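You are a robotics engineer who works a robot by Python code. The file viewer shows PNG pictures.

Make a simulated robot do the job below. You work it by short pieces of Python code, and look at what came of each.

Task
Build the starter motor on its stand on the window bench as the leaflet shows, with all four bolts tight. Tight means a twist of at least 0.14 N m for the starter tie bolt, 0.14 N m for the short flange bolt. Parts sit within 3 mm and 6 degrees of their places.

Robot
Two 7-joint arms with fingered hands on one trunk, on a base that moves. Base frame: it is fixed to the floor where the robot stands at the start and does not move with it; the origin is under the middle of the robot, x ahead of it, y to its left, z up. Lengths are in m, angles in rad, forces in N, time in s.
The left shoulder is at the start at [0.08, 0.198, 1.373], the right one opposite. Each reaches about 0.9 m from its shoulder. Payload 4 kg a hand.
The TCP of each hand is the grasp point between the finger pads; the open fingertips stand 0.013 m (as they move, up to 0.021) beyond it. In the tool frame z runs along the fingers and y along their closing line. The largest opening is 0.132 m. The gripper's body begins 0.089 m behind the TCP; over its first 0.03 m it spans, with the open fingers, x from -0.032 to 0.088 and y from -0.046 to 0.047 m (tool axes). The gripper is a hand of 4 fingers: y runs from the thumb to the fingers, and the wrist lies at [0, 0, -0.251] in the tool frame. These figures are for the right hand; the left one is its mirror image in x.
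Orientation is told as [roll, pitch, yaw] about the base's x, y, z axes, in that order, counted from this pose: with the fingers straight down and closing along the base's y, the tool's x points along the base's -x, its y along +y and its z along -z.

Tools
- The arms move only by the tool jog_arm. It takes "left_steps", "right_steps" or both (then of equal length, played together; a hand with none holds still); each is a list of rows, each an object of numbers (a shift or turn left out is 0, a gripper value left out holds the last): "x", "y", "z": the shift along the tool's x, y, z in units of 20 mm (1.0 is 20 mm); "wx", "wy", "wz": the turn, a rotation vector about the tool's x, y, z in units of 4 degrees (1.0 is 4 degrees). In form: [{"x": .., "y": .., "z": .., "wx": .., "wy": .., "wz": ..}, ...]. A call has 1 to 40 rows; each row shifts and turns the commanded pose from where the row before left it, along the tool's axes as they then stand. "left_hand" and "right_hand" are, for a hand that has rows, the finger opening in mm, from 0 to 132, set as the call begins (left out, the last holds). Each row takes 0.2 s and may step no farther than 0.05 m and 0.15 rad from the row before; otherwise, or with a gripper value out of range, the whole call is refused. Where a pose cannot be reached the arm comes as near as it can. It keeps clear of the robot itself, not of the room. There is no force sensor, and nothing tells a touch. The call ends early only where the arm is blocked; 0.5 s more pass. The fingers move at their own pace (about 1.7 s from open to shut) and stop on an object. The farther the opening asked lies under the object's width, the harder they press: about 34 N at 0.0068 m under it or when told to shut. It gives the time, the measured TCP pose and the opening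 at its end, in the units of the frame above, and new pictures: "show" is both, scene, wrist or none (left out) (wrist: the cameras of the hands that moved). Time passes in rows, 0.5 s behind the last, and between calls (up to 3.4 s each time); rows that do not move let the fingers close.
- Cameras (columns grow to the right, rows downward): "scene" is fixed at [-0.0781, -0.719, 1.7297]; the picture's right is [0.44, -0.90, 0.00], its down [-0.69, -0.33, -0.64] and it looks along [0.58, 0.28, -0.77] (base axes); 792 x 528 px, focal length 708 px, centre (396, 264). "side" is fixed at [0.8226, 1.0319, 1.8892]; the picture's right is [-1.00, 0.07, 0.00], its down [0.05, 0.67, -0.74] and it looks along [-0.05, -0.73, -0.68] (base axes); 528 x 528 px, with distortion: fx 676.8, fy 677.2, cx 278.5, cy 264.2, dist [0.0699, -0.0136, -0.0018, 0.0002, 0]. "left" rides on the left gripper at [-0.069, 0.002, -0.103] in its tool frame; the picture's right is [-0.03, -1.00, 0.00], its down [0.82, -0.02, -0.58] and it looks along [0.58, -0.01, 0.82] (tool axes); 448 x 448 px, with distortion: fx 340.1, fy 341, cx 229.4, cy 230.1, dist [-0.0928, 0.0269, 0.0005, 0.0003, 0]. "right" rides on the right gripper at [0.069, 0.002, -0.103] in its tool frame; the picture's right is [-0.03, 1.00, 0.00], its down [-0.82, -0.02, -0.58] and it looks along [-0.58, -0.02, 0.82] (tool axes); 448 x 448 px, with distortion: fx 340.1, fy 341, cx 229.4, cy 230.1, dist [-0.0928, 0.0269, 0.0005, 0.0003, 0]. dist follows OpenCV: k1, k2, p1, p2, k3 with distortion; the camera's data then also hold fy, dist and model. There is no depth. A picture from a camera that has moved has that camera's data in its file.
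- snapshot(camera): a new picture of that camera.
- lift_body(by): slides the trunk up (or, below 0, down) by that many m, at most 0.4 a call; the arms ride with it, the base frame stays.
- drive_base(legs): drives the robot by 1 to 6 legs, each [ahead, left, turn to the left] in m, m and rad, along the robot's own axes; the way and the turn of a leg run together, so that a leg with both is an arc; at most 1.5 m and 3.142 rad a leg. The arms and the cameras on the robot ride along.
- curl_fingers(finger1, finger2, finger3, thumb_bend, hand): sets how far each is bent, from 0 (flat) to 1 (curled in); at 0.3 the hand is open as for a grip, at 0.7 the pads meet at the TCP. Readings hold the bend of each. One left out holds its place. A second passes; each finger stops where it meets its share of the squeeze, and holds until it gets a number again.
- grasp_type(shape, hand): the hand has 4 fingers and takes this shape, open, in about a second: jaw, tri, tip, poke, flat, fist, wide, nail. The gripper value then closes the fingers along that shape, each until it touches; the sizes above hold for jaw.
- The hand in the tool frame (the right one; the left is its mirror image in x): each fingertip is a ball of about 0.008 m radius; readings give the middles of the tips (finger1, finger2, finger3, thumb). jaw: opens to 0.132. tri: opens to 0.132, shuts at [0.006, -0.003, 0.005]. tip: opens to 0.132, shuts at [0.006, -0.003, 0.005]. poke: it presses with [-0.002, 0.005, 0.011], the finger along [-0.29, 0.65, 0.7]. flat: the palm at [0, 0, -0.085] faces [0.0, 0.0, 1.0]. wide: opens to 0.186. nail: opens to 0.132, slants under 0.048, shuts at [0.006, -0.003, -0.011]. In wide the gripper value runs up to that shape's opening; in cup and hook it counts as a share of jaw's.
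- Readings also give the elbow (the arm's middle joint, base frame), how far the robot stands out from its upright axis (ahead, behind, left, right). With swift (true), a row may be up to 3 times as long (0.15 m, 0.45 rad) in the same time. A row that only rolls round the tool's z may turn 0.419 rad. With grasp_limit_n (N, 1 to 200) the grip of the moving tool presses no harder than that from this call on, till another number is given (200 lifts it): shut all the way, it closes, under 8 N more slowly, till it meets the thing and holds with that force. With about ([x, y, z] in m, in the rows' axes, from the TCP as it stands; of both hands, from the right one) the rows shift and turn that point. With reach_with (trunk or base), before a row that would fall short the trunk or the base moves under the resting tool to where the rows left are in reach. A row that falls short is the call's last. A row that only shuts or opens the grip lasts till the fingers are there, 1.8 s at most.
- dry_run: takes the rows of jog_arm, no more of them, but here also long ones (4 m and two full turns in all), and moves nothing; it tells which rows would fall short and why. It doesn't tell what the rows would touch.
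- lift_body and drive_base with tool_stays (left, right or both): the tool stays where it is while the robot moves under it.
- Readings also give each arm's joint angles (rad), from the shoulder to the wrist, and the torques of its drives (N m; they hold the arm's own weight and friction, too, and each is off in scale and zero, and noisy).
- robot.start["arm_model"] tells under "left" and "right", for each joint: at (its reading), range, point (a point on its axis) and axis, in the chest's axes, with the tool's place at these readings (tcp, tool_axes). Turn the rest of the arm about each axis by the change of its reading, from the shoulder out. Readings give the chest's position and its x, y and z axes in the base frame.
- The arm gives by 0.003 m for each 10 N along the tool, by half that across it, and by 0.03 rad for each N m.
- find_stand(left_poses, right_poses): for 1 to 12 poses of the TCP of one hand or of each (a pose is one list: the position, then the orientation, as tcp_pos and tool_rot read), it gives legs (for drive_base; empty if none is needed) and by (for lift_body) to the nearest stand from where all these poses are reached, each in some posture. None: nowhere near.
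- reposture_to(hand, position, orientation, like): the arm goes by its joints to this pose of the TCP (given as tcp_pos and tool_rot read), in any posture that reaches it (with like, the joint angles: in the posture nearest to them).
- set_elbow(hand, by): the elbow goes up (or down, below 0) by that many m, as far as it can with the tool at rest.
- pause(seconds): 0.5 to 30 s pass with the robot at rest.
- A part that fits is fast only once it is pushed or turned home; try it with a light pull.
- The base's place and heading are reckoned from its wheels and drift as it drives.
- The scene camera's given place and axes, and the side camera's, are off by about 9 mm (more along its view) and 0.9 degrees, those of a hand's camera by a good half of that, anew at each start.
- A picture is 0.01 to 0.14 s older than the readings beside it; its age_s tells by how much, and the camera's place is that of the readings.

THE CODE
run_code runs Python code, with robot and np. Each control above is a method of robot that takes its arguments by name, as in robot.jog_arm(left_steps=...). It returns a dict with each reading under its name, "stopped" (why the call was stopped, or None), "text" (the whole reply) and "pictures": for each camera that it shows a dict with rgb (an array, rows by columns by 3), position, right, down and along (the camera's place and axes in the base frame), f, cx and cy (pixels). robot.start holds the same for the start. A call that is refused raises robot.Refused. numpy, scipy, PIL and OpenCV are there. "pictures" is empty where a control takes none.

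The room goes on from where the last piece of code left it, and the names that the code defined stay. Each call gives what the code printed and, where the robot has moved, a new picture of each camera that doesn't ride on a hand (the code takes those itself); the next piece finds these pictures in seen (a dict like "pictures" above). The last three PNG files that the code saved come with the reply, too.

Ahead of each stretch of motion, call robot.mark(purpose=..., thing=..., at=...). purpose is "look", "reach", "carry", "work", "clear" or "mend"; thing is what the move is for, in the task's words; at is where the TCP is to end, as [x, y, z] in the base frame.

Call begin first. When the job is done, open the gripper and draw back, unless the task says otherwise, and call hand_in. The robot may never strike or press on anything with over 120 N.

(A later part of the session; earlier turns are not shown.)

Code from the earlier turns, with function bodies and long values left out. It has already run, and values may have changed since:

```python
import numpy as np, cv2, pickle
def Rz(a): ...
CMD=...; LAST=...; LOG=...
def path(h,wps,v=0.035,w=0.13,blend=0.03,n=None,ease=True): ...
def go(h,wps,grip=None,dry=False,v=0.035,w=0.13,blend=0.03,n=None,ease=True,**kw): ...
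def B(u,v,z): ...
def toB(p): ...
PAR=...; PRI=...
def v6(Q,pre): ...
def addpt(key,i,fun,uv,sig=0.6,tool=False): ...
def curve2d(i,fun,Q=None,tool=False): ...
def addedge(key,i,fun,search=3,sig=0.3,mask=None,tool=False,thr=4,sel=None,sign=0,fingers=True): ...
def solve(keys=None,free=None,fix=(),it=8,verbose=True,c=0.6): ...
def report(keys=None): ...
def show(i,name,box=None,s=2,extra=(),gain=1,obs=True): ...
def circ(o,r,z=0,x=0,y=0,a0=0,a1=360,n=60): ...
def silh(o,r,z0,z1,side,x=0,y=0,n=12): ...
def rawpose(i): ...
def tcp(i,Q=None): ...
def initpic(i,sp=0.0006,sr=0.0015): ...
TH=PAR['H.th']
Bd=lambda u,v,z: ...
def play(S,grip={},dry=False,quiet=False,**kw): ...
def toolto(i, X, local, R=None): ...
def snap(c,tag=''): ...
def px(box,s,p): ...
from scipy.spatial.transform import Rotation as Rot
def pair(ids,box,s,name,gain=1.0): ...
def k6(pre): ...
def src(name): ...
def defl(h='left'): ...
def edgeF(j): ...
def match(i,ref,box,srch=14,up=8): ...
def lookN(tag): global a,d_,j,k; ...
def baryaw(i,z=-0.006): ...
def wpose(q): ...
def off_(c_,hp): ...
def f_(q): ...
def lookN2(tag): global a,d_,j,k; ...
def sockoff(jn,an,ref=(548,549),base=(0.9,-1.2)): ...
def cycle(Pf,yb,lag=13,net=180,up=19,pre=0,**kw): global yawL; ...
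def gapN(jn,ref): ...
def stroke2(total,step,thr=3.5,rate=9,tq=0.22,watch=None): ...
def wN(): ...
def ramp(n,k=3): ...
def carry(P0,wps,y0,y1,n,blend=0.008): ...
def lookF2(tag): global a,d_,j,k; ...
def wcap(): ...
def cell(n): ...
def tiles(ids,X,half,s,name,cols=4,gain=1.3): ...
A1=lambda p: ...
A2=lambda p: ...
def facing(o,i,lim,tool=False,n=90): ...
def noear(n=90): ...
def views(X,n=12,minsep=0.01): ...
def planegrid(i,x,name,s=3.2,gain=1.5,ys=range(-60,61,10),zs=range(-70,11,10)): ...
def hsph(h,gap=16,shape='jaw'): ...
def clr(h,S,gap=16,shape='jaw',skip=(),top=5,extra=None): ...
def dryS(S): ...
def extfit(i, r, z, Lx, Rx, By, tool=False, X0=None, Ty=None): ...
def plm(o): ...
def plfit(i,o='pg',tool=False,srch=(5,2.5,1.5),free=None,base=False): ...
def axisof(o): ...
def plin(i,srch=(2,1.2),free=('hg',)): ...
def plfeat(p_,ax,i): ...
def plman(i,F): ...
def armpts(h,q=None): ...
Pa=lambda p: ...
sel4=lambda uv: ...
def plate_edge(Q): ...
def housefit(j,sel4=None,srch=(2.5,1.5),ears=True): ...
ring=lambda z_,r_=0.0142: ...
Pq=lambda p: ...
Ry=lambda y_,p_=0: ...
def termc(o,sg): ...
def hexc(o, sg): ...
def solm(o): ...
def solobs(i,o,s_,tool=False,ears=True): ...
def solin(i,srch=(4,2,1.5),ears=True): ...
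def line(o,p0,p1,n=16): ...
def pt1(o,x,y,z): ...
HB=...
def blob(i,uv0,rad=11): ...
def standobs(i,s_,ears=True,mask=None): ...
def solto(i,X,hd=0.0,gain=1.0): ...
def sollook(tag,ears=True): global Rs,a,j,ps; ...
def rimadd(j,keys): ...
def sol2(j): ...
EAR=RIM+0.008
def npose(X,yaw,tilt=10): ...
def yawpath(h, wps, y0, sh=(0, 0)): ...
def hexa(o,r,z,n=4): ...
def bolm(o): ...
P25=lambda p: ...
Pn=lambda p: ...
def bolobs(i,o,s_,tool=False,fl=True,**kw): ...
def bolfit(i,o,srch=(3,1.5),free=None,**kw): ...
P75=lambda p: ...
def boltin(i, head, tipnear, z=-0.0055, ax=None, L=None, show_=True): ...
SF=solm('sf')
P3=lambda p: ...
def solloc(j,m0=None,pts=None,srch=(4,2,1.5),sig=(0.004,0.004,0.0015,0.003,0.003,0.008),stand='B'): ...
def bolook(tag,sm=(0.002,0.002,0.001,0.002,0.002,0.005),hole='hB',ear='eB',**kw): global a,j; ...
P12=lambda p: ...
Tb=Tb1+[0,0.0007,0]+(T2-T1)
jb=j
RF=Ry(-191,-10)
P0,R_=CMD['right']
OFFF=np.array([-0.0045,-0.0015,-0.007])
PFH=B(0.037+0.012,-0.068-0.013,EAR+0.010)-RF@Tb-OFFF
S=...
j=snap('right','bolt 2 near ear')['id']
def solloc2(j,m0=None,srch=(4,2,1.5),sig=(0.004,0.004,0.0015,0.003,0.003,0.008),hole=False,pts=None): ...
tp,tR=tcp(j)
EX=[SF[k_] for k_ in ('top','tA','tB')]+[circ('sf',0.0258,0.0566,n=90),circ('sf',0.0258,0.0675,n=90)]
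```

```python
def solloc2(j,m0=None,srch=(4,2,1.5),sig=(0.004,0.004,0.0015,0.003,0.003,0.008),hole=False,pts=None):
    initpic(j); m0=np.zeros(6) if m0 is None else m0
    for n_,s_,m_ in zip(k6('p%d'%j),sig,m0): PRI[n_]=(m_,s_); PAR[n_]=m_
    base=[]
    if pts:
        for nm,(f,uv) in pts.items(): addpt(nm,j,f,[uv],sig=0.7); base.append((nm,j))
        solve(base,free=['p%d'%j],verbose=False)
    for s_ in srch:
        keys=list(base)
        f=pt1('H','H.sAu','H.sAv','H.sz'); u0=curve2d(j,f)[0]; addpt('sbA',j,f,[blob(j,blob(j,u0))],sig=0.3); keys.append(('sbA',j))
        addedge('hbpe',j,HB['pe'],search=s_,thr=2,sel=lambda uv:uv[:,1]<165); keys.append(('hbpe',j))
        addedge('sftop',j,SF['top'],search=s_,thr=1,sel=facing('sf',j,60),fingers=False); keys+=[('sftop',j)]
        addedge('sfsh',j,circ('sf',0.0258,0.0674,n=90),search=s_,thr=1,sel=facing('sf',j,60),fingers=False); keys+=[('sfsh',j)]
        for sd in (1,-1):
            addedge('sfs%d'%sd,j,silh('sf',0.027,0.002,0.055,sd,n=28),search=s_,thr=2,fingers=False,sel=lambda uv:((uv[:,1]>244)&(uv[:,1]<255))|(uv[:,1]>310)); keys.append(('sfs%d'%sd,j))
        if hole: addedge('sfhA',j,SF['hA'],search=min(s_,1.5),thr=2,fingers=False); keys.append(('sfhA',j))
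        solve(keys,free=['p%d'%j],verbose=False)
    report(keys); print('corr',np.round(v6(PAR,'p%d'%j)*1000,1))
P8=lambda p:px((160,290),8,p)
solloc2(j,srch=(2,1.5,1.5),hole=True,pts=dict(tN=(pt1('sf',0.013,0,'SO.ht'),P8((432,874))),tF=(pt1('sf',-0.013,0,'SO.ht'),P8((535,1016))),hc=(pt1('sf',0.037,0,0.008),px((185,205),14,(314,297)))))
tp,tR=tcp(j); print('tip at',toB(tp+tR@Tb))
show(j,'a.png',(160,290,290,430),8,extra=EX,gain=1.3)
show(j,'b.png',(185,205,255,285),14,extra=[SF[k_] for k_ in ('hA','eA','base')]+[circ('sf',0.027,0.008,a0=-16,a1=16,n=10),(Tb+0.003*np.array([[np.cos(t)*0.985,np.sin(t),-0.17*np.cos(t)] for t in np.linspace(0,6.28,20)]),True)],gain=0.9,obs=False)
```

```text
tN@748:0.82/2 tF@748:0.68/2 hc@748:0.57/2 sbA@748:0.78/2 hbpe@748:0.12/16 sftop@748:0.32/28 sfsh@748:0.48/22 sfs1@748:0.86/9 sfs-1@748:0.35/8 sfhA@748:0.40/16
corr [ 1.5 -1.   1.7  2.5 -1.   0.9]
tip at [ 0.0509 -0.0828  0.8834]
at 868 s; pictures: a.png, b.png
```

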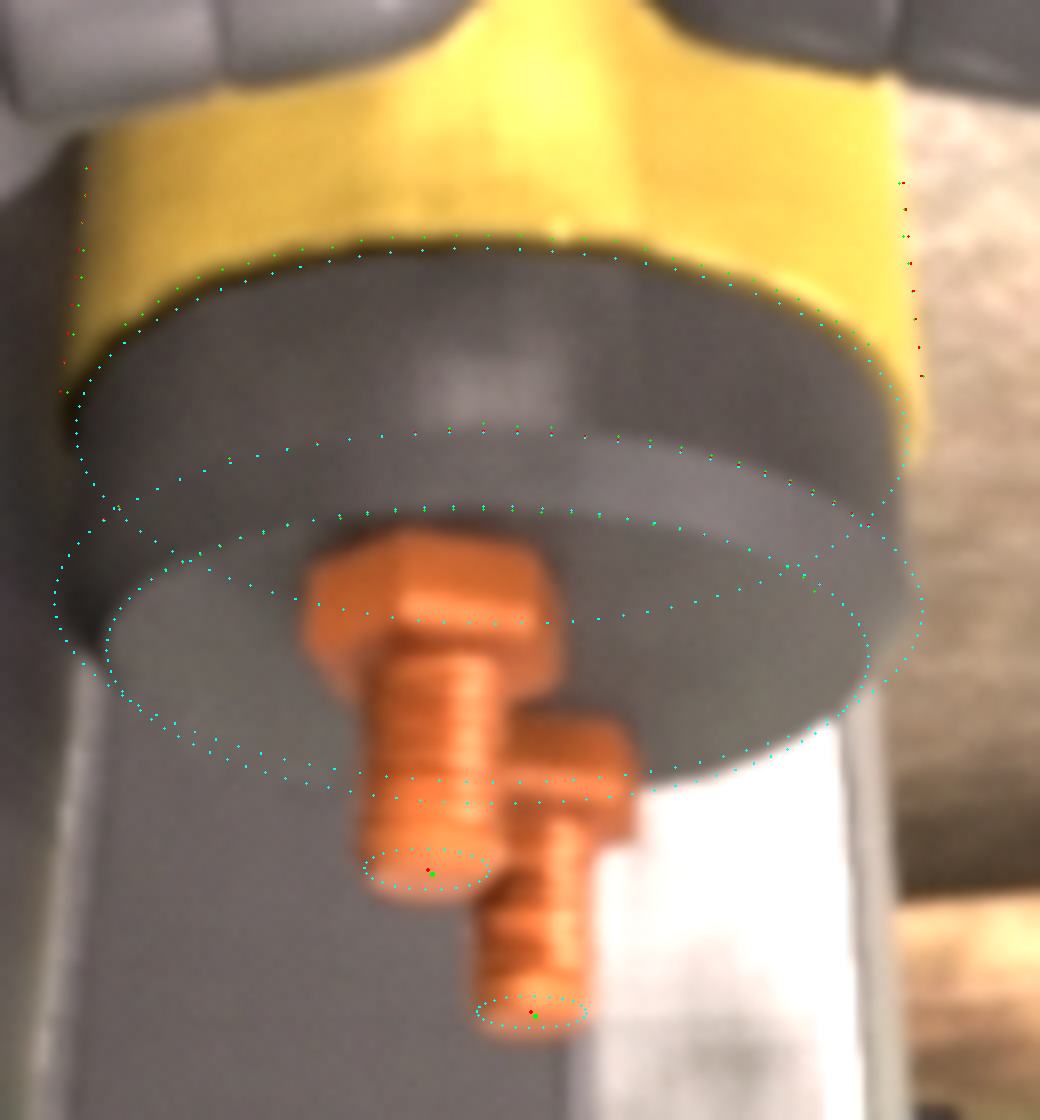

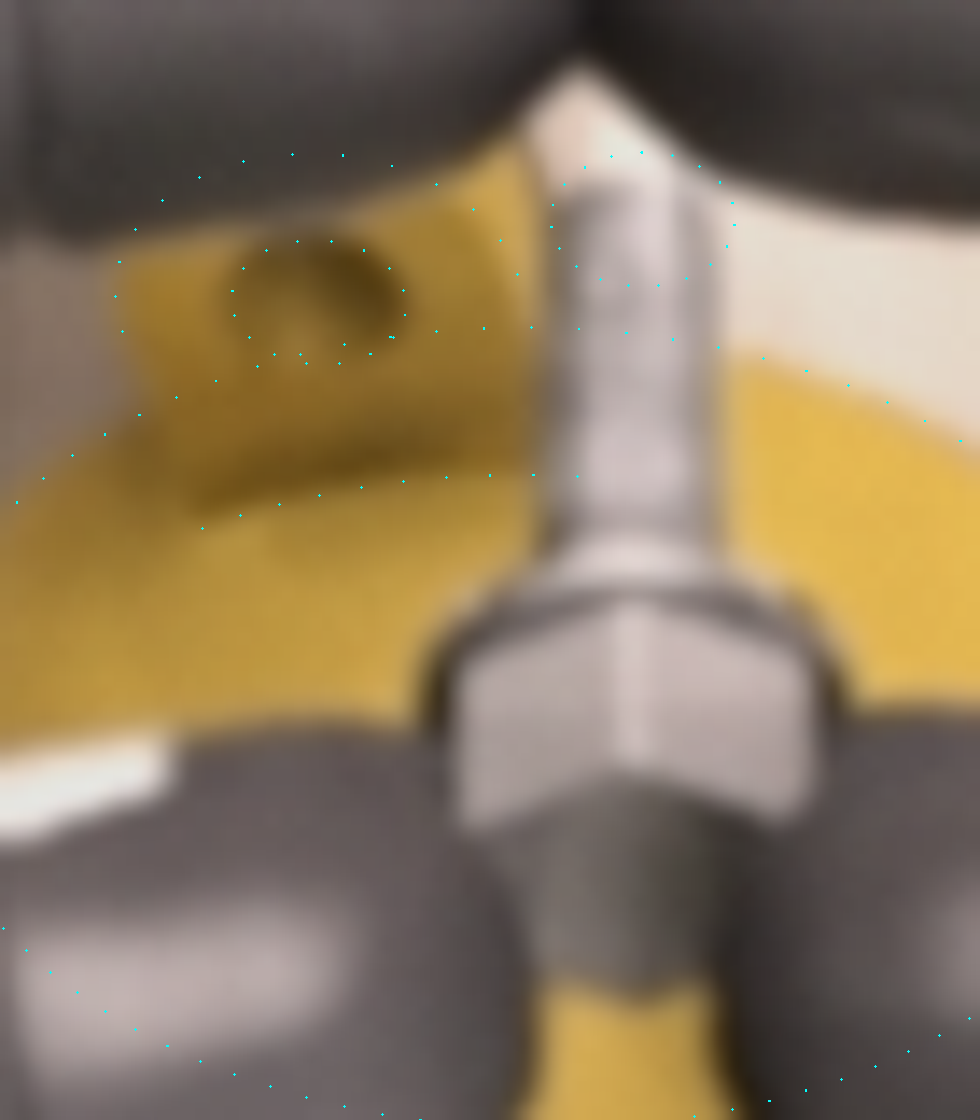

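```python
Tb[1]=0.0002; HF=B(0.0374,-0.0678,EAR+0.0002); jF0=j
P1=toolto(j,HF+Bd(0.2,0,3.2),Tb); P0,R_=CMD['right']; print(np.round((Rz(-TH)@(P1-P0))*1000,2))
go('right',[(P1+[0,0,0.004],None),(P1,None)],n=6,blend=0.003)
def bolook2(tag,sm=(0.002,0.002,0.001,0.002,0.002,0.005),**kw):
    global j
    jp=j; j=snap('right',tag)['id']
    solloc2(j,m0=v6(PAR,'p%d'%jp),srch=(3,2,1.5),sig=sm,**kw); tp,tR=tcp(j); print('tip at',toB(tp+tR@Tb),np.round(np.array(LAST['right_fingertips'])*1000,1).tolist(),'head moved',match(j,jp,(215,243,245,268),6),LAST['right_joint torques'])
    show(j,'a.png',(195,195,265,275),13,extra=[SF['hA'],SF['eA'],SF['base'],circ('sf',0.027,0.008,a0=-16,a1=16,n=10)],gain=1.0,obs=False); show(j,'b.png',(150,280,300,448),6,extra=[SF['tA'],SF['tB']],gain=1.2)
bolook2('bolt 2 over hole')
```

```text
[-13.39  14.81  -9.79]
right pos [ 0.6397 -0.4928  0.8927] rpy [-0.002 -0.178  2.746] | meas-cmd mm [-4.  -4.  -4.9] mrad [ 3.2  2.4 -0.9] w 0.0015 t 869.7
sbA@750:0.64/2 hbpe@750:0.15/17 sftop@750:0.51/27 sfsh@750:0.35/27 sfs1@750:1.06/9 sfs-1@750:0.25/11
corr [ 2.4  0.9  1.5  1.8 -0.5  2.2]
tip at [ 0.0391 -0.0675  0.874 ] [[17.9, 5.6, -12.6], [-18.0, 10.1, -10.0], [-17.7, -10.3, -11.0], [17.6, -7.1, -12.4]] head moved (0.0, 0.125, 0.99) [0.7, 16.2, 11.88, 5.68, 0.17, 0.08, 0.03]
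at 870 s; pictures: scene, side, a.png, b.png
```

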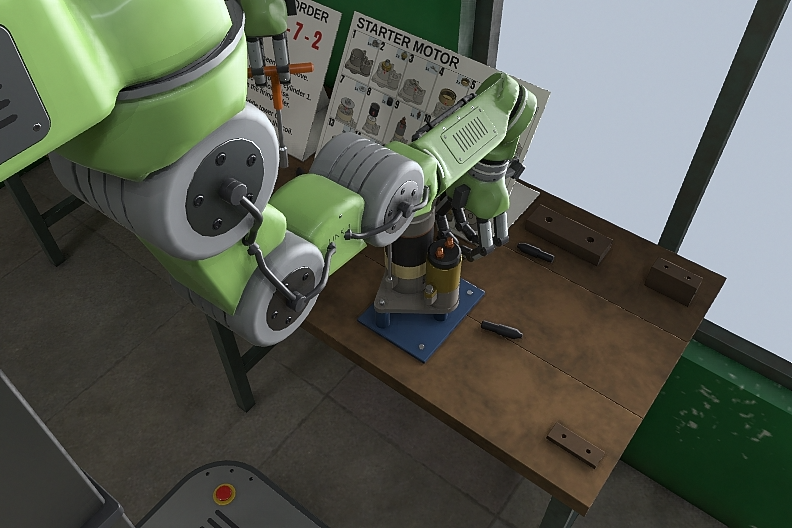

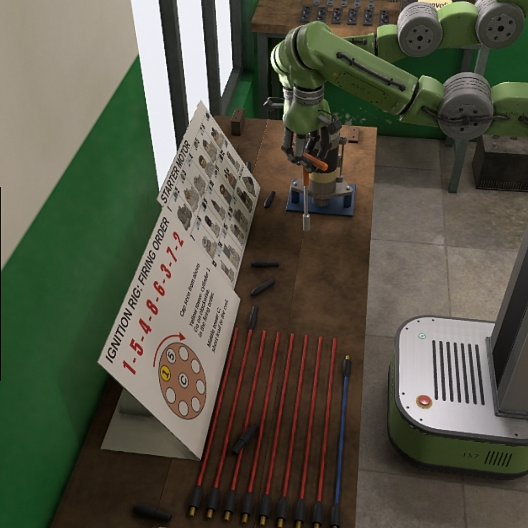

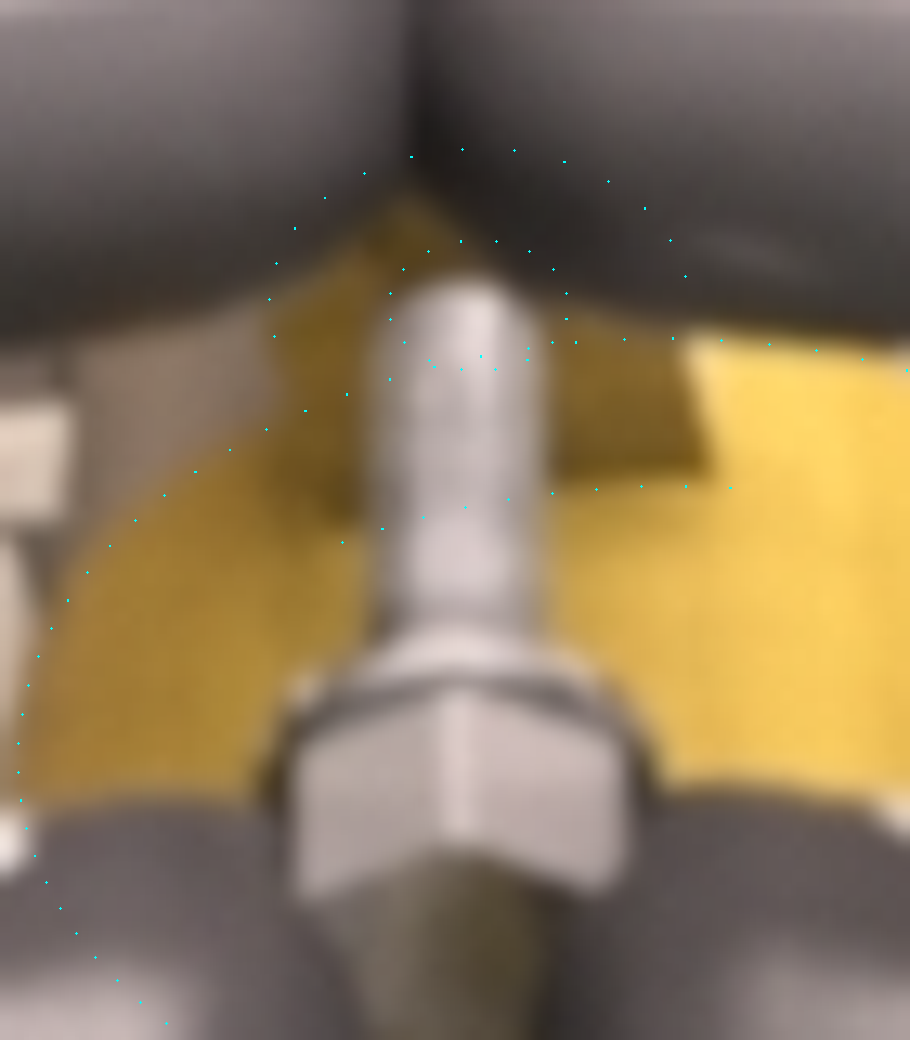

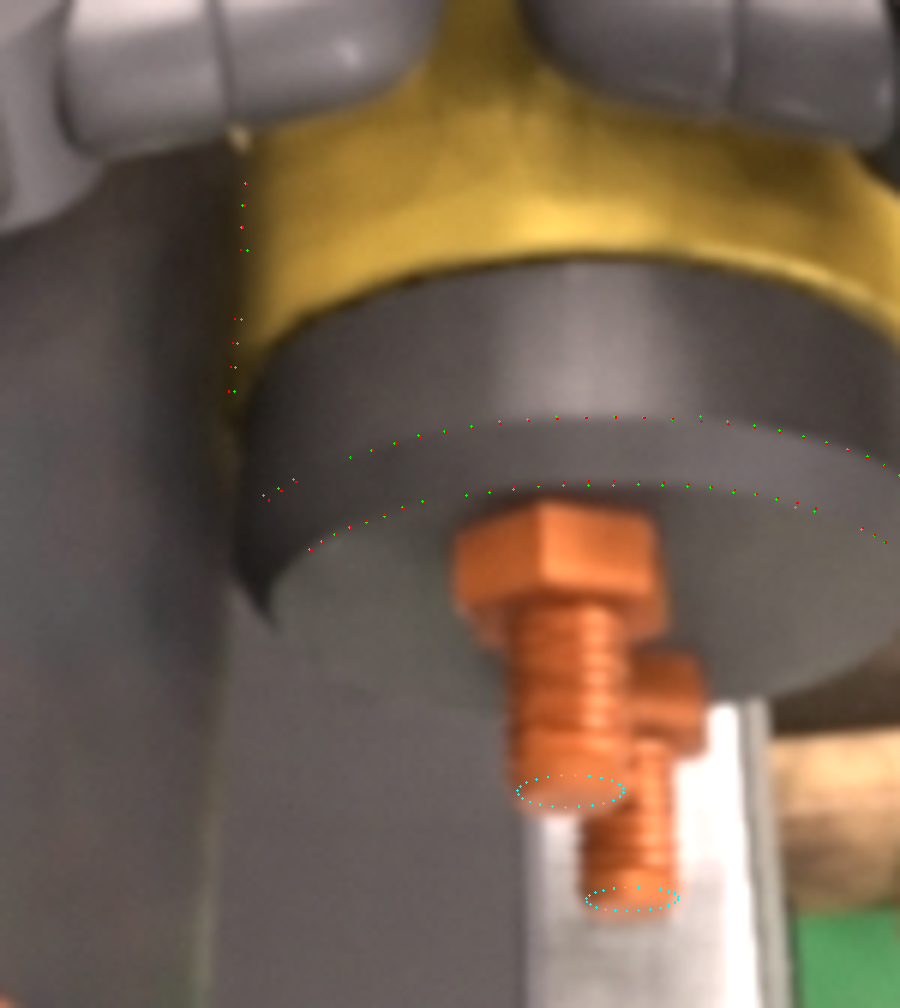

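```python
P0,R_=CMD['right']
play({'right':[(P0+Bd(-1.0,-0.2,-0.6),R_),(P0+Bd(-1.5,-0.3,-1.4),R_),(P0+Bd(-1.5,-0.3,-2.0),R_)]}); bolook2('bolt 2 aimed')
```

```text
right pos [ 0.6407 -0.4914  0.8893] rpy [-0.002 -0.178  2.746] | meas-cmd mm [-1.5 -2.6 -6.3] mrad [ 3.2  2.4 -0.9] w 0.0015 t 870.5
sbA@751:1.90/2 hbpe@751:0.39/17 sftop@751:0.88/15 sfsh@751:1.01/14 sfs1@751:1.23/10 sfs-1@751:2.22/4
corr [ 2.6 -0.1  2.2 -5.5  2.2 -0.9]
tip at [ 0.0397 -0.0672  0.8723] [[17.9, 5.6, -12.6], [-18.0, 10.1, -10.0], [-17.7, -10.3, -11.0], [17.6, -7.1, -12.4]] head moved (0.0, 0.0, 1.0) [-0.06, 16.71, 11.2, 6.09, 0.13, -0.03, 0.15]
at 870 s; pictures: scene, side, a.png, b.png
```

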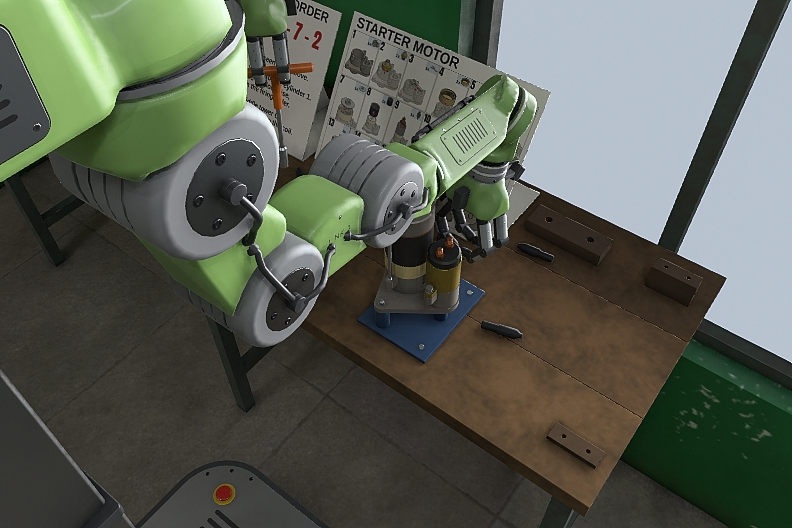

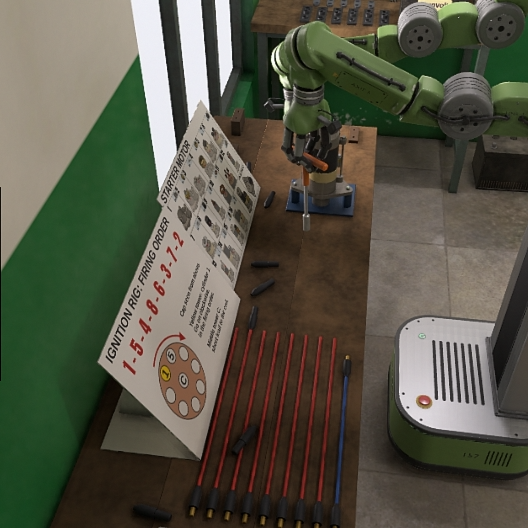

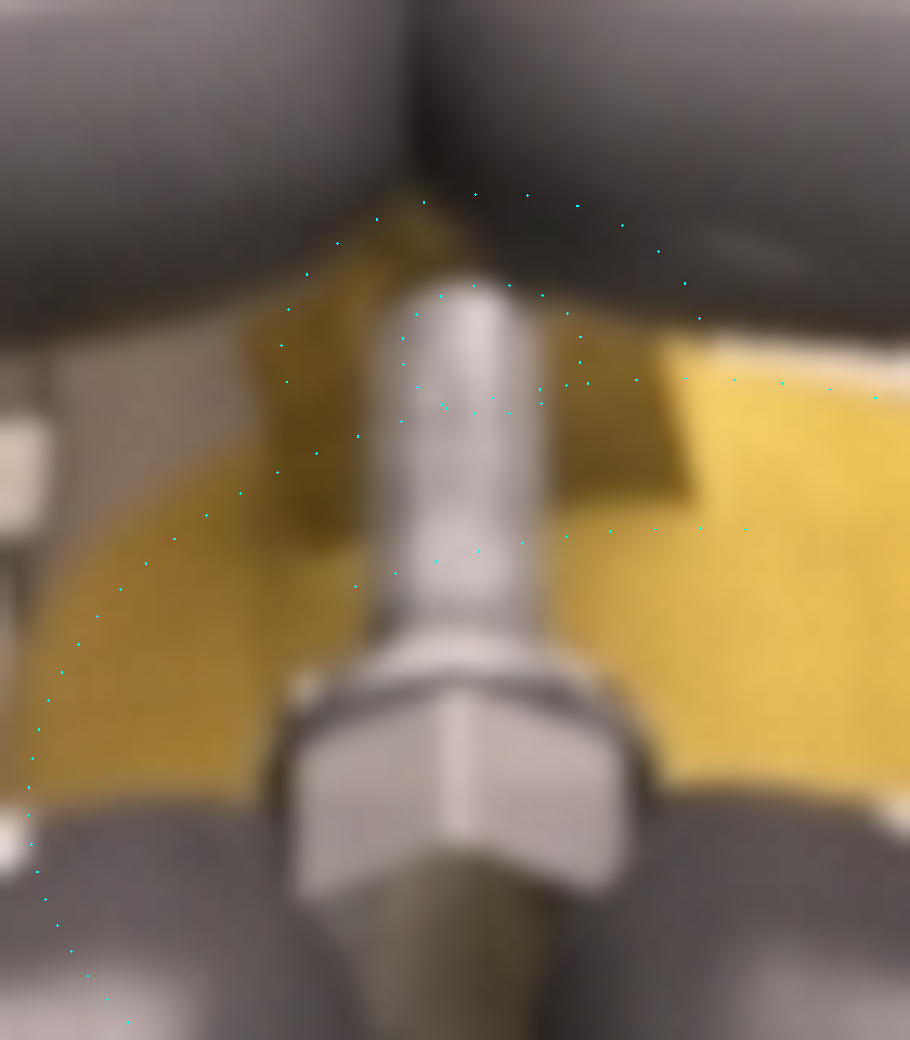

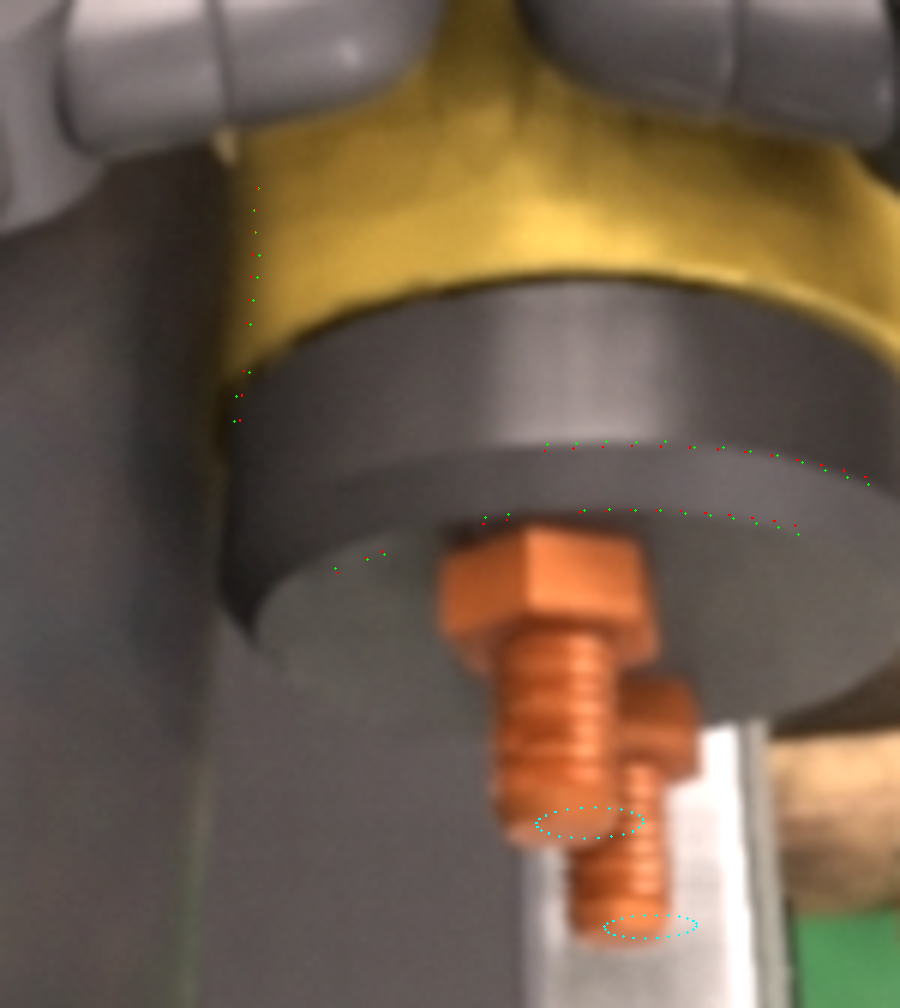

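```python
def cmdguess(j,jp):
    initpic(j); rp,rR=rawpose(j); tp,tR=tcp(jp); d=LOG[j]['cmd'][0]-LOG[jp]['cmd'][0]; nR=LOG[j]['cmd'][1]@LOG[jp]['cmd'][1].T@tR
    return np.r_[tp+d-rp,Rot.from_matrix(nR@rR.T).as_rotvec()]
def bolook2(tag,sm=(0.002,0.002,0.001,0.002,0.002,0.003),jp=None,jn=None,**kw):
    global j
    jp=j if jp is None else jp; j=snap('right',tag)['id'] if jn is None else jn
    m0=cmdguess(j,jp); pts={}
    for n_,m_ in zip(k6('p%d'%j),m0): PAR[n_]=m_
    for nm,f,hw in (('nutA',pt1('sf',0.013,0,0.075),22),('tipA',pt1('sf',0.013,0,0.084),14)):
        u0=curve2d(jp,f)[0]; mm=match(j,jp,(int(u0[0]-hw),int(u0[1]-hw//2-2),int(u0[0]+hw),min(436,int(u0[1]+hw//2+2))),11); pts[nm]=(f,u0+np.array(mm[:2])); print(nm,mm,end=' ')
    solloc2(j,m0=m0,srch=(2,1.5,1.5),sig=sm,pts=pts,**kw); tp,tR=tcp(j); print('tip at',toB(tp+tR@Tb),np.round(np.array(LAST['right_fingertips'])*1000,1).tolist(),'head moved',match(j,jp,(215,243,245,268),6),LAST['right_joint torques'])
    show(j,'a.png',(195,195,265,275),13,extra=[SF['hA'],SF['eA'],SF['base'],circ('sf',0.027,0.008,a0=-16,a1=16,n=10)],gain=1.0,obs=False); show(j,'b.png',(150,280,300,448),6,extra=[SF['tA'],SF['tB']],gain=1.2)
bolook2('',jp=750,jn=751)
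```

```text
nutA (-2.125, 4.375, 0.97) tipA (-2.0, 5.0, 0.91) nutA@751:0.36/2 tipA@751:0.40/2 sbA@751:0.97/2 hbpe@751:0.19/17 sftop@751:0.53/27 sfsh@751:0.39/25 sfs1@751:1.38/8 sfs-1@751:0.64/10
corr [ 1.6 -1.1  2.2  3.5  2.5  3.2]
tip at [ 0.0389 -0.0682  0.8724] [[17.9, 5.6, -12.6], [-18.0, 10.1, -10.0], [-17.7, -10.3, -11.0], [17.6, -7.1, -12.4]] head moved (0.0, 0.0, 1.0) [-0.06, 16.71, 11.2, 6.09, 0.13, -0.03, 0.15]
at 870 s; pictures: a.png, b.png
```

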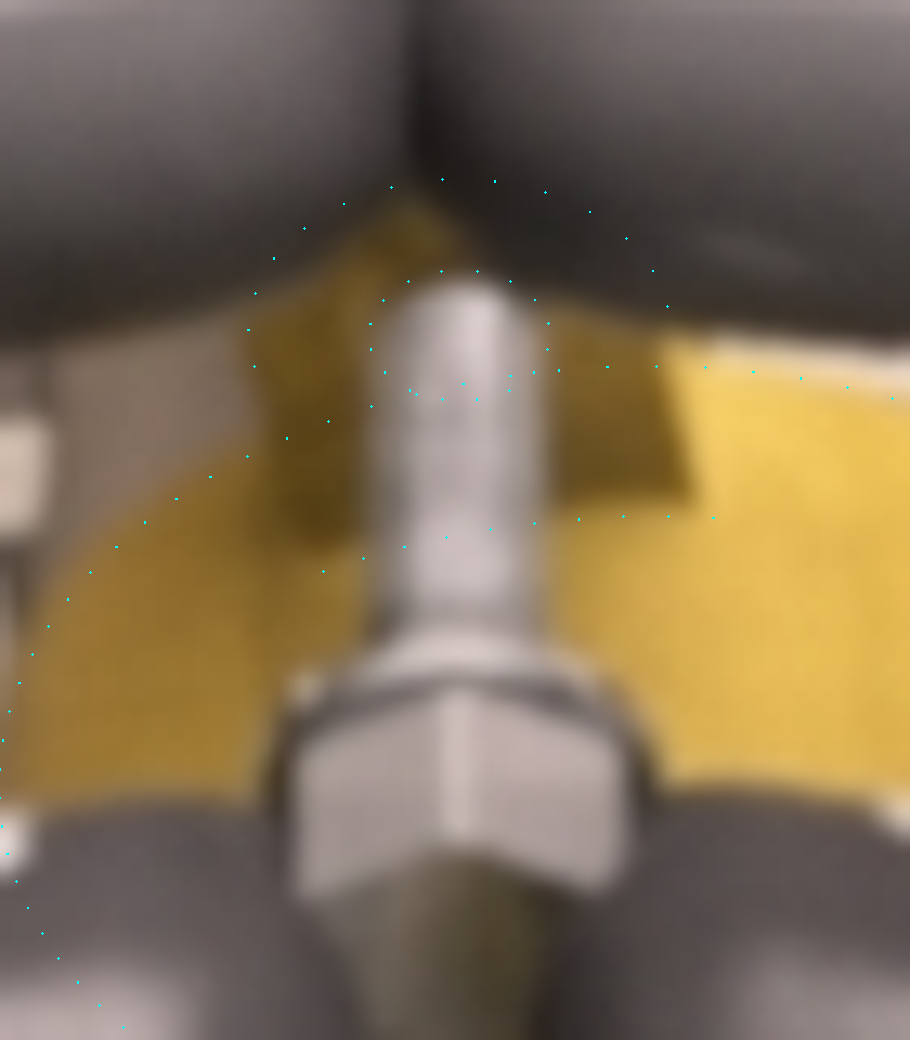

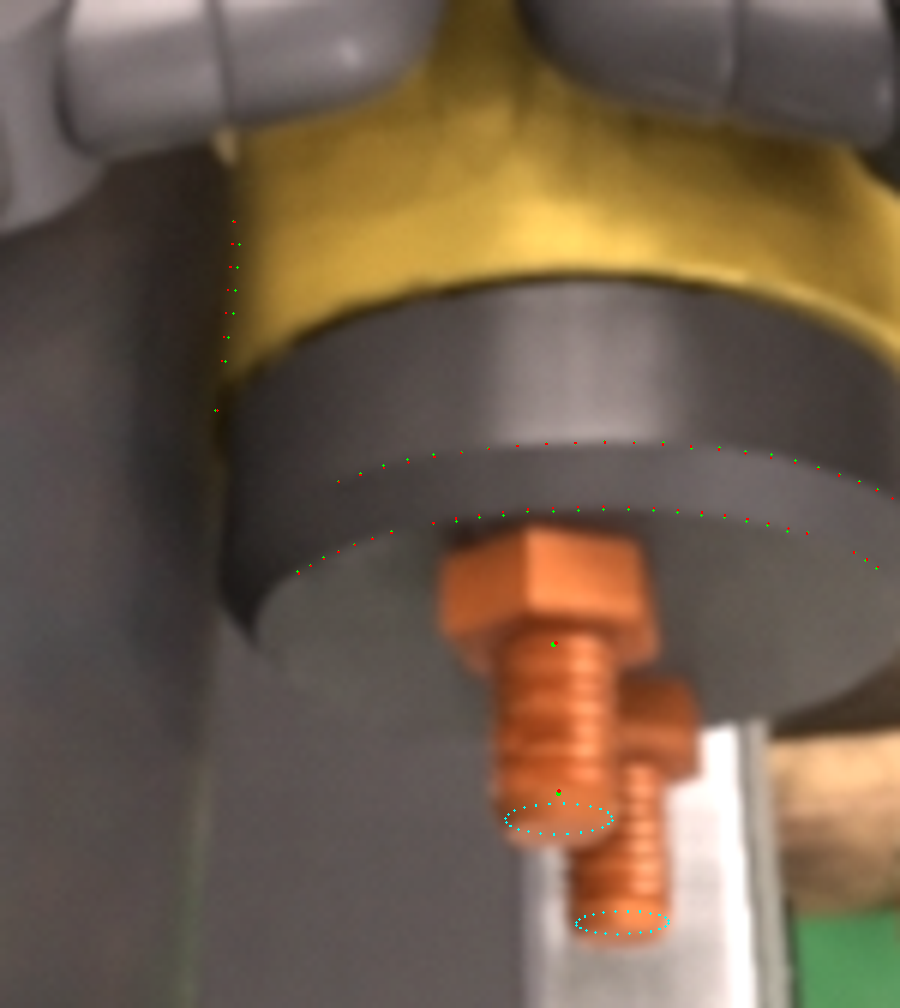

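```python
for i in (719,721,723,725,727,729,731,733,735,737,748,750,751):
    if LOG[i]['cam']!='right': continue
    tp,tR=tcp(i); cp,cR=LOG[i]['cmd']; rp,rR=rawpose(i)
    print(i,LOG[i].get('tag'),'cmd',np.round(toB(cp+cR@Tb)*1000,1),'fit-cmd',np.round(Rz(-TH)@(tp+tR@Tb-cp-cR@Tb)*1000,1),'read-cmd',np.round(Rz(-TH)@(rp+rR@Tb-cp-cR@Tb)*1000,1),np.round(Rz(-TH)@Rot.from_matrix(tR@cR.T).as_rotvec()*1000,1))
```

```text
719 bolt 1 over ear cmd [-39.5 -64.3 884.7] fit-cmd [-3.1 -2.5 -2.6] read-cmd [-3.3 -1.4 -4.4] [10.5 -2.6 -1.5]
721 bolt 1 at ear cmd [-33.  -65.1 873.2] fit-cmd [-2.9 -3.8 -3.2] read-cmd [-3.  -2.5 -4.4] [11.5 -4.1 -2. ]
723 bolt 1 over hole cmd [-33.2 -63.5 872.3] fit-cmd [-3.5 -3.8 -2.2] read-cmd [-3.4 -3.2 -3.9] [10.8 -3.6 -1. ]
725 bolt 1 freed cmd [-33.2 -63.5 874.1] fit-cmd [-3.5 -4.3 -4. ] read-cmd [-3.6 -4.1 -4.4] [11.2 -1.4 -1.1]
727 bolt 1 freed 2 cmd [-32.5 -62.9 875.9] fit-cmd [-3.8 -4.2 -3.2] read-cmd [-2.5 -3.6 -4.9] [11.3 -2.7 -0.8]
729 bolt 1 aimed cmd [-33.3 -62.7 874.5] fit-cmd [-2.6 -3.5 -2.7] read-cmd [-2.  -3.3 -3.8] [11.9 -2.  -0.7]
731 bolt 1 landing cmd [-34.5 -62.9 871.3] fit-cmd [-3.1 -3.9 -3.5] read-cmd [-2.9 -3.6 -5.4] [11.7 -1.8 -0.6]
733 bolt 1 in ear cmd [-34.3 -63.2 863.8] fit-cmd [-3.8 -3.5 -3.7] read-cmd [-3.  -3.3 -4.4] [12.  -2.5 -2.2]
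735 resume cmd [-34.3 -63.2 863.8] fit-cmd [-3.8 -3.6 -3.6] read-cmd [-3.  -3.3 -4.4] [12.3 -2.9 -2.2]
737 bolt 1 deeper cmd [-34.  -63.2 858.8] fit-cmd [-3.5 -3.9 -3.4] read-cmd [-3.  -4.3 -4.4] [11.2 -2.6 -2.1]
748 bolt 2 near ear cmd [ 53.2 -78.4 887.3] fit-cmd [-2.2 -4.2 -3.8] read-cmd [-3.8 -3.6 -5.5] [6.1 2.2 0.8]
750 bolt 2 over hole cmd [ 39.8 -63.6 877.5] fit-cmd [-0.7 -4.  -3.4] read-cmd [-2.9 -5.3 -5. ] [5.  3.3 2.1]
751 bolt 2 aimed cmd [ 38.3 -63.9 875.5] fit-cmd [ 0.7 -4.3 -3.1] read-cmd [-1.1 -3.6 -5.4] [6.  5.9 2.6]
at 870 s; pictures: none, as the robot has not moved
```

```python
P0,R_=CMD['right']
play({'right':[(P0+Bd(-0.6,0.1,-0.5),R_),(P0+Bd(-0.8,0.1,-1.5),R_),(P0+Bd(-0.9,0.1,-2.5),R_),(P0+Bd(-1.0,0.1,-3.3),R_),(P0+Bd(-1.0,0.1,-3.7),R_)]}); bolook2('bolt 2 landing')
```

```text
right pos [ 0.6365 -0.4927  0.8852] rpy [-0.002 -0.178  2.746] | meas-cmd mm [-4.8 -4.2 -6.7] mrad [ 3.2  2.4 -0.9] w 0.0015 t 871.9
nutA (-0.75, 9.375, 0.97) tipA (-0.75, 10.5, 0.89) nutA@752:1.64/2 tipA@752:2.27/2 sbA@752:5.28/2 hbpe@752:0.16/17 sftop@752:1.00/28 sfsh@752:0.51/27 sfs1@752:0.67/12 sfs-1@752:1.21/11
corr [ 7.7 -0.5  4.6  5.6  1.9 -0.1]
tip at [ 0.0412 -0.0686  0.8702] [[17.9, 5.6, -12.6], [-18.0, 10.1, -10.0], [-17.7, -10.3, -11.0], [17.6, -7.1, -12.4]] head moved (0.0, 0.125, 0.99) [0.18, 16.54, 11.04, 5.45, 0.11, 0.11, 0.04]
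at 872 s; pictures: scene, side, a.png, b.png
```

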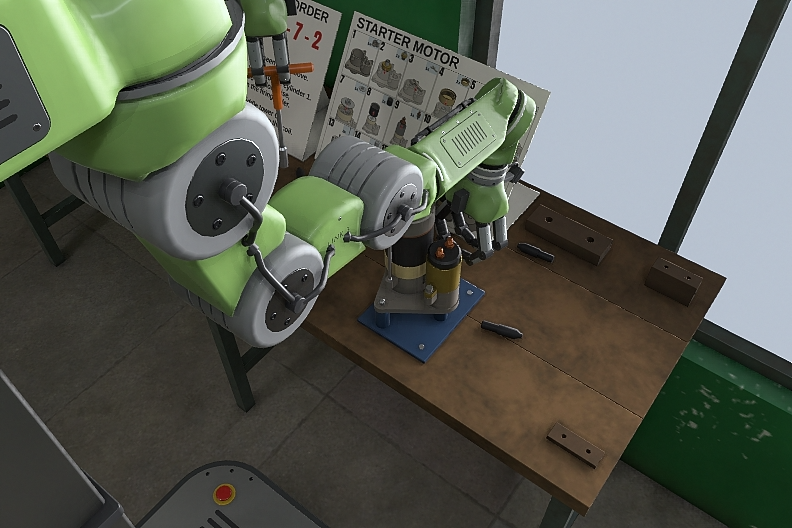

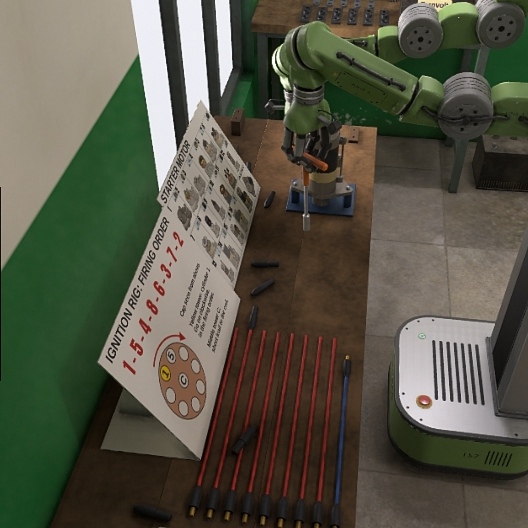

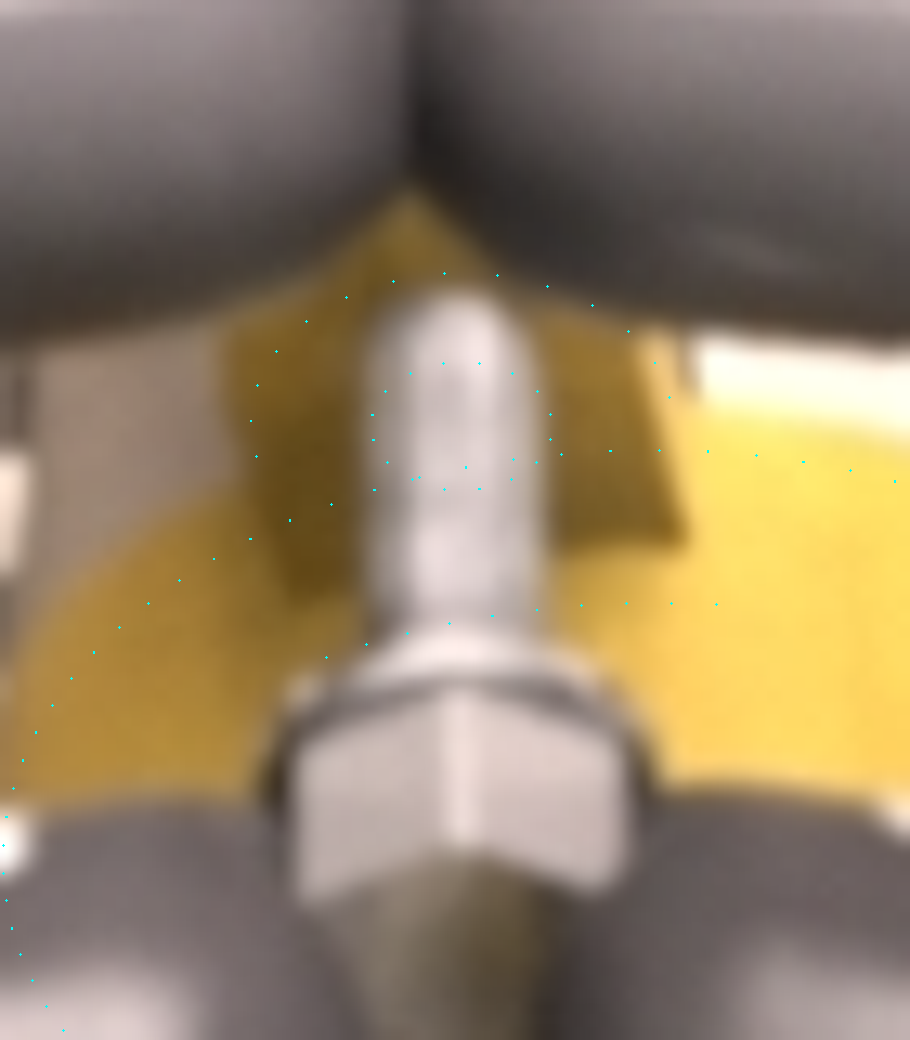

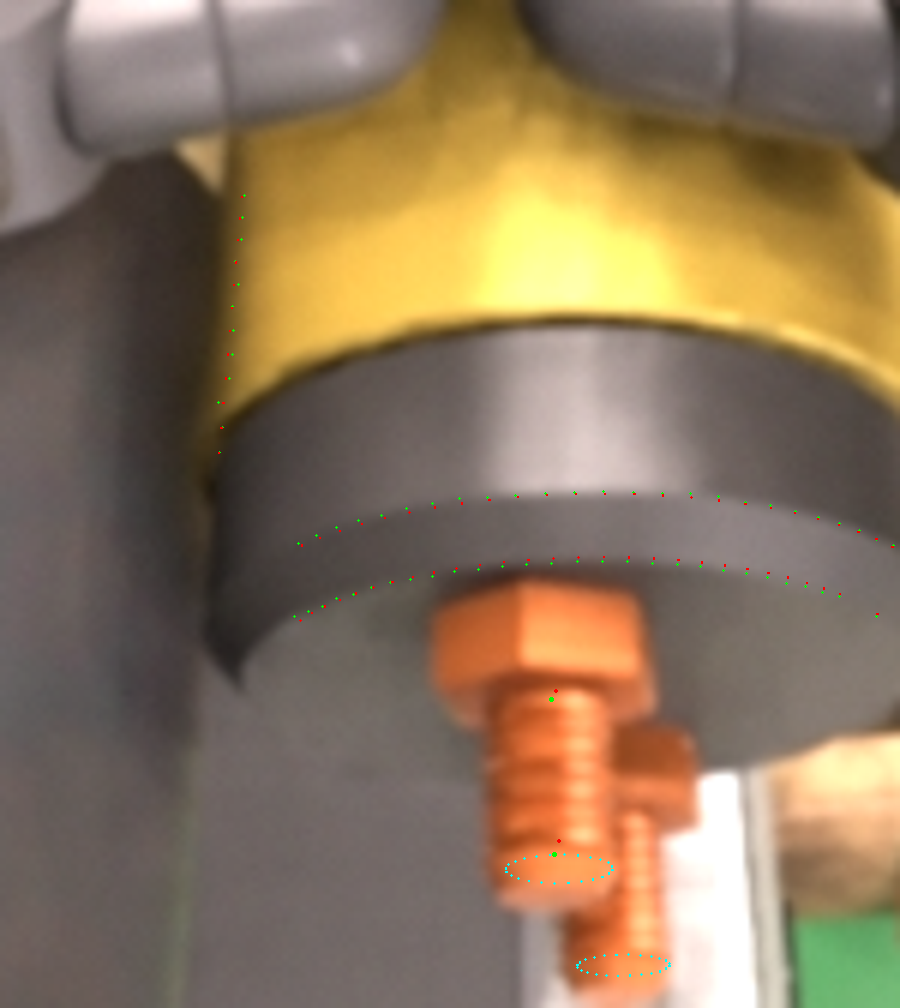

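```python
P0,R_=CMD['right']; jp=j
play({'right':[(P0+Bd(0,0.15,z_),R_) for z_ in (-1.0,-2.3,-3.6,-4.6,-5.2)]})
j=snap('right','bolt 2 in ear')['id']; print(np.round(np.array(LAST['right_fingertips'])*1000,1).tolist(),'head moved',match(j,jp,(215,243,245,268),6),LAST['right_joint torques'])
pair([jp,j],(195,195,265,285),10,'a.png',1.0)
```

```text
right pos [ 0.6383 -0.4913  0.8808] rpy [-0.002 -0.178  2.746] | meas-cmd mm [-3.  -3.  -5.9] mrad [ 3.2  2.4 -0.9] w 0.0015 t 873.0
[[17.9, 5.6, -12.6], [-18.0, 10.1, -10.0], [-17.7, -10.3, -11.0], [17.6, -7.1, -12.4]] head moved (-0.125, 0.125, 0.97) [0.01, 16.31, 11.69, 6.25, 0.08, 0.08, 0.02]
at 873 s; pictures: scene, side, a.png
```

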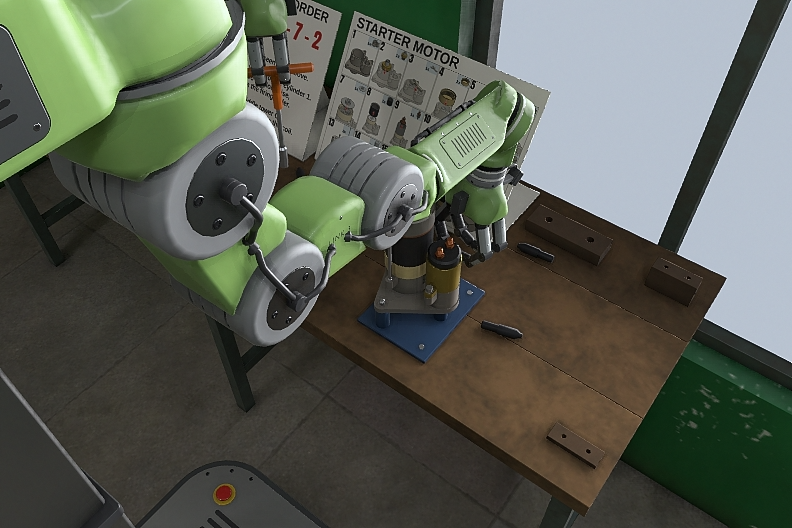

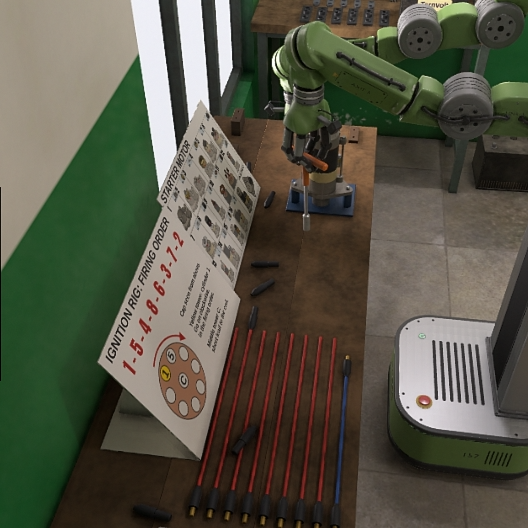

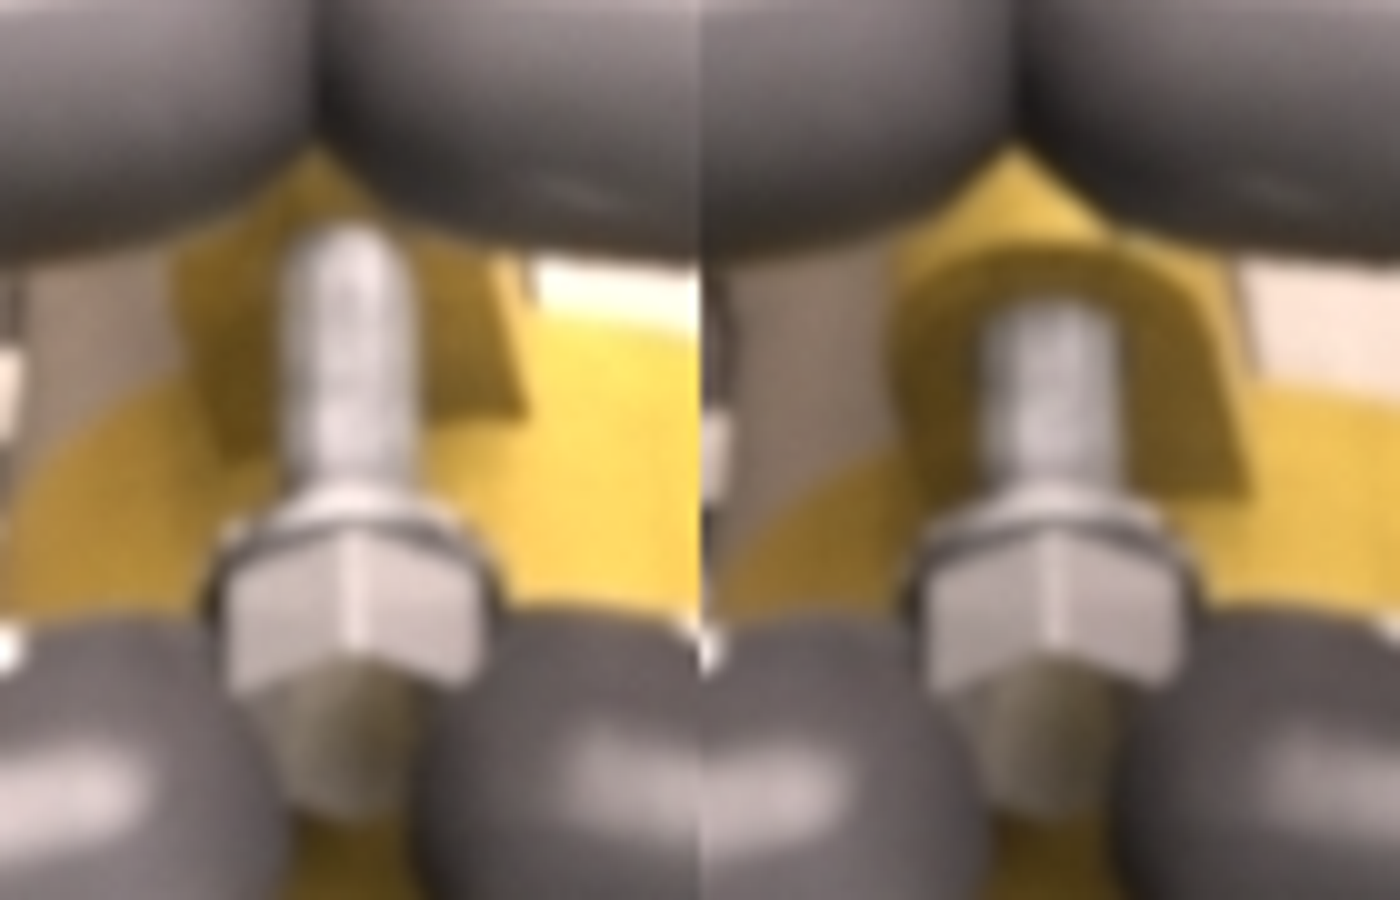

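```python
P0,R_=CMD['right']; jp=j
play({'right':[(P0+Bd(0,0,z_),R_) for z_ in (-1.2,-2.6,-4.2,-5.8,-7.0,-7.8)]})
j=snap('right','bolt 2 deep')['id']; print(np.round(np.array(LAST['right_fingertips'])*1000,1).tolist(),'head moved',match(j,jp,(215,243,245,268),6),LAST['right_joint torques'])
pair([739,j],(195,195,265,285),10,'a.png',1.0)
```

```text
right pos [ 0.636  -0.491   0.8732] rpy [-0.002 -0.178  2.746] | meas-cmd mm [-5.3 -2.6 -5.7] mrad [ 3.2  2.4 -0.9] w 0.0015 t 874.5
[[17.9, 5.6, -12.6], [-18.0, 10.1, -10.0], [-17.7, -10.3, -11.0], [17.6, -7.1, -12.4]] head moved (-0.125, -1.375, 0.96) [-0.58, 16.68, 10.96, 5.98, 0.29, 0.06, 0.08]
at 875 s; pictures: scene, side, a.png
```

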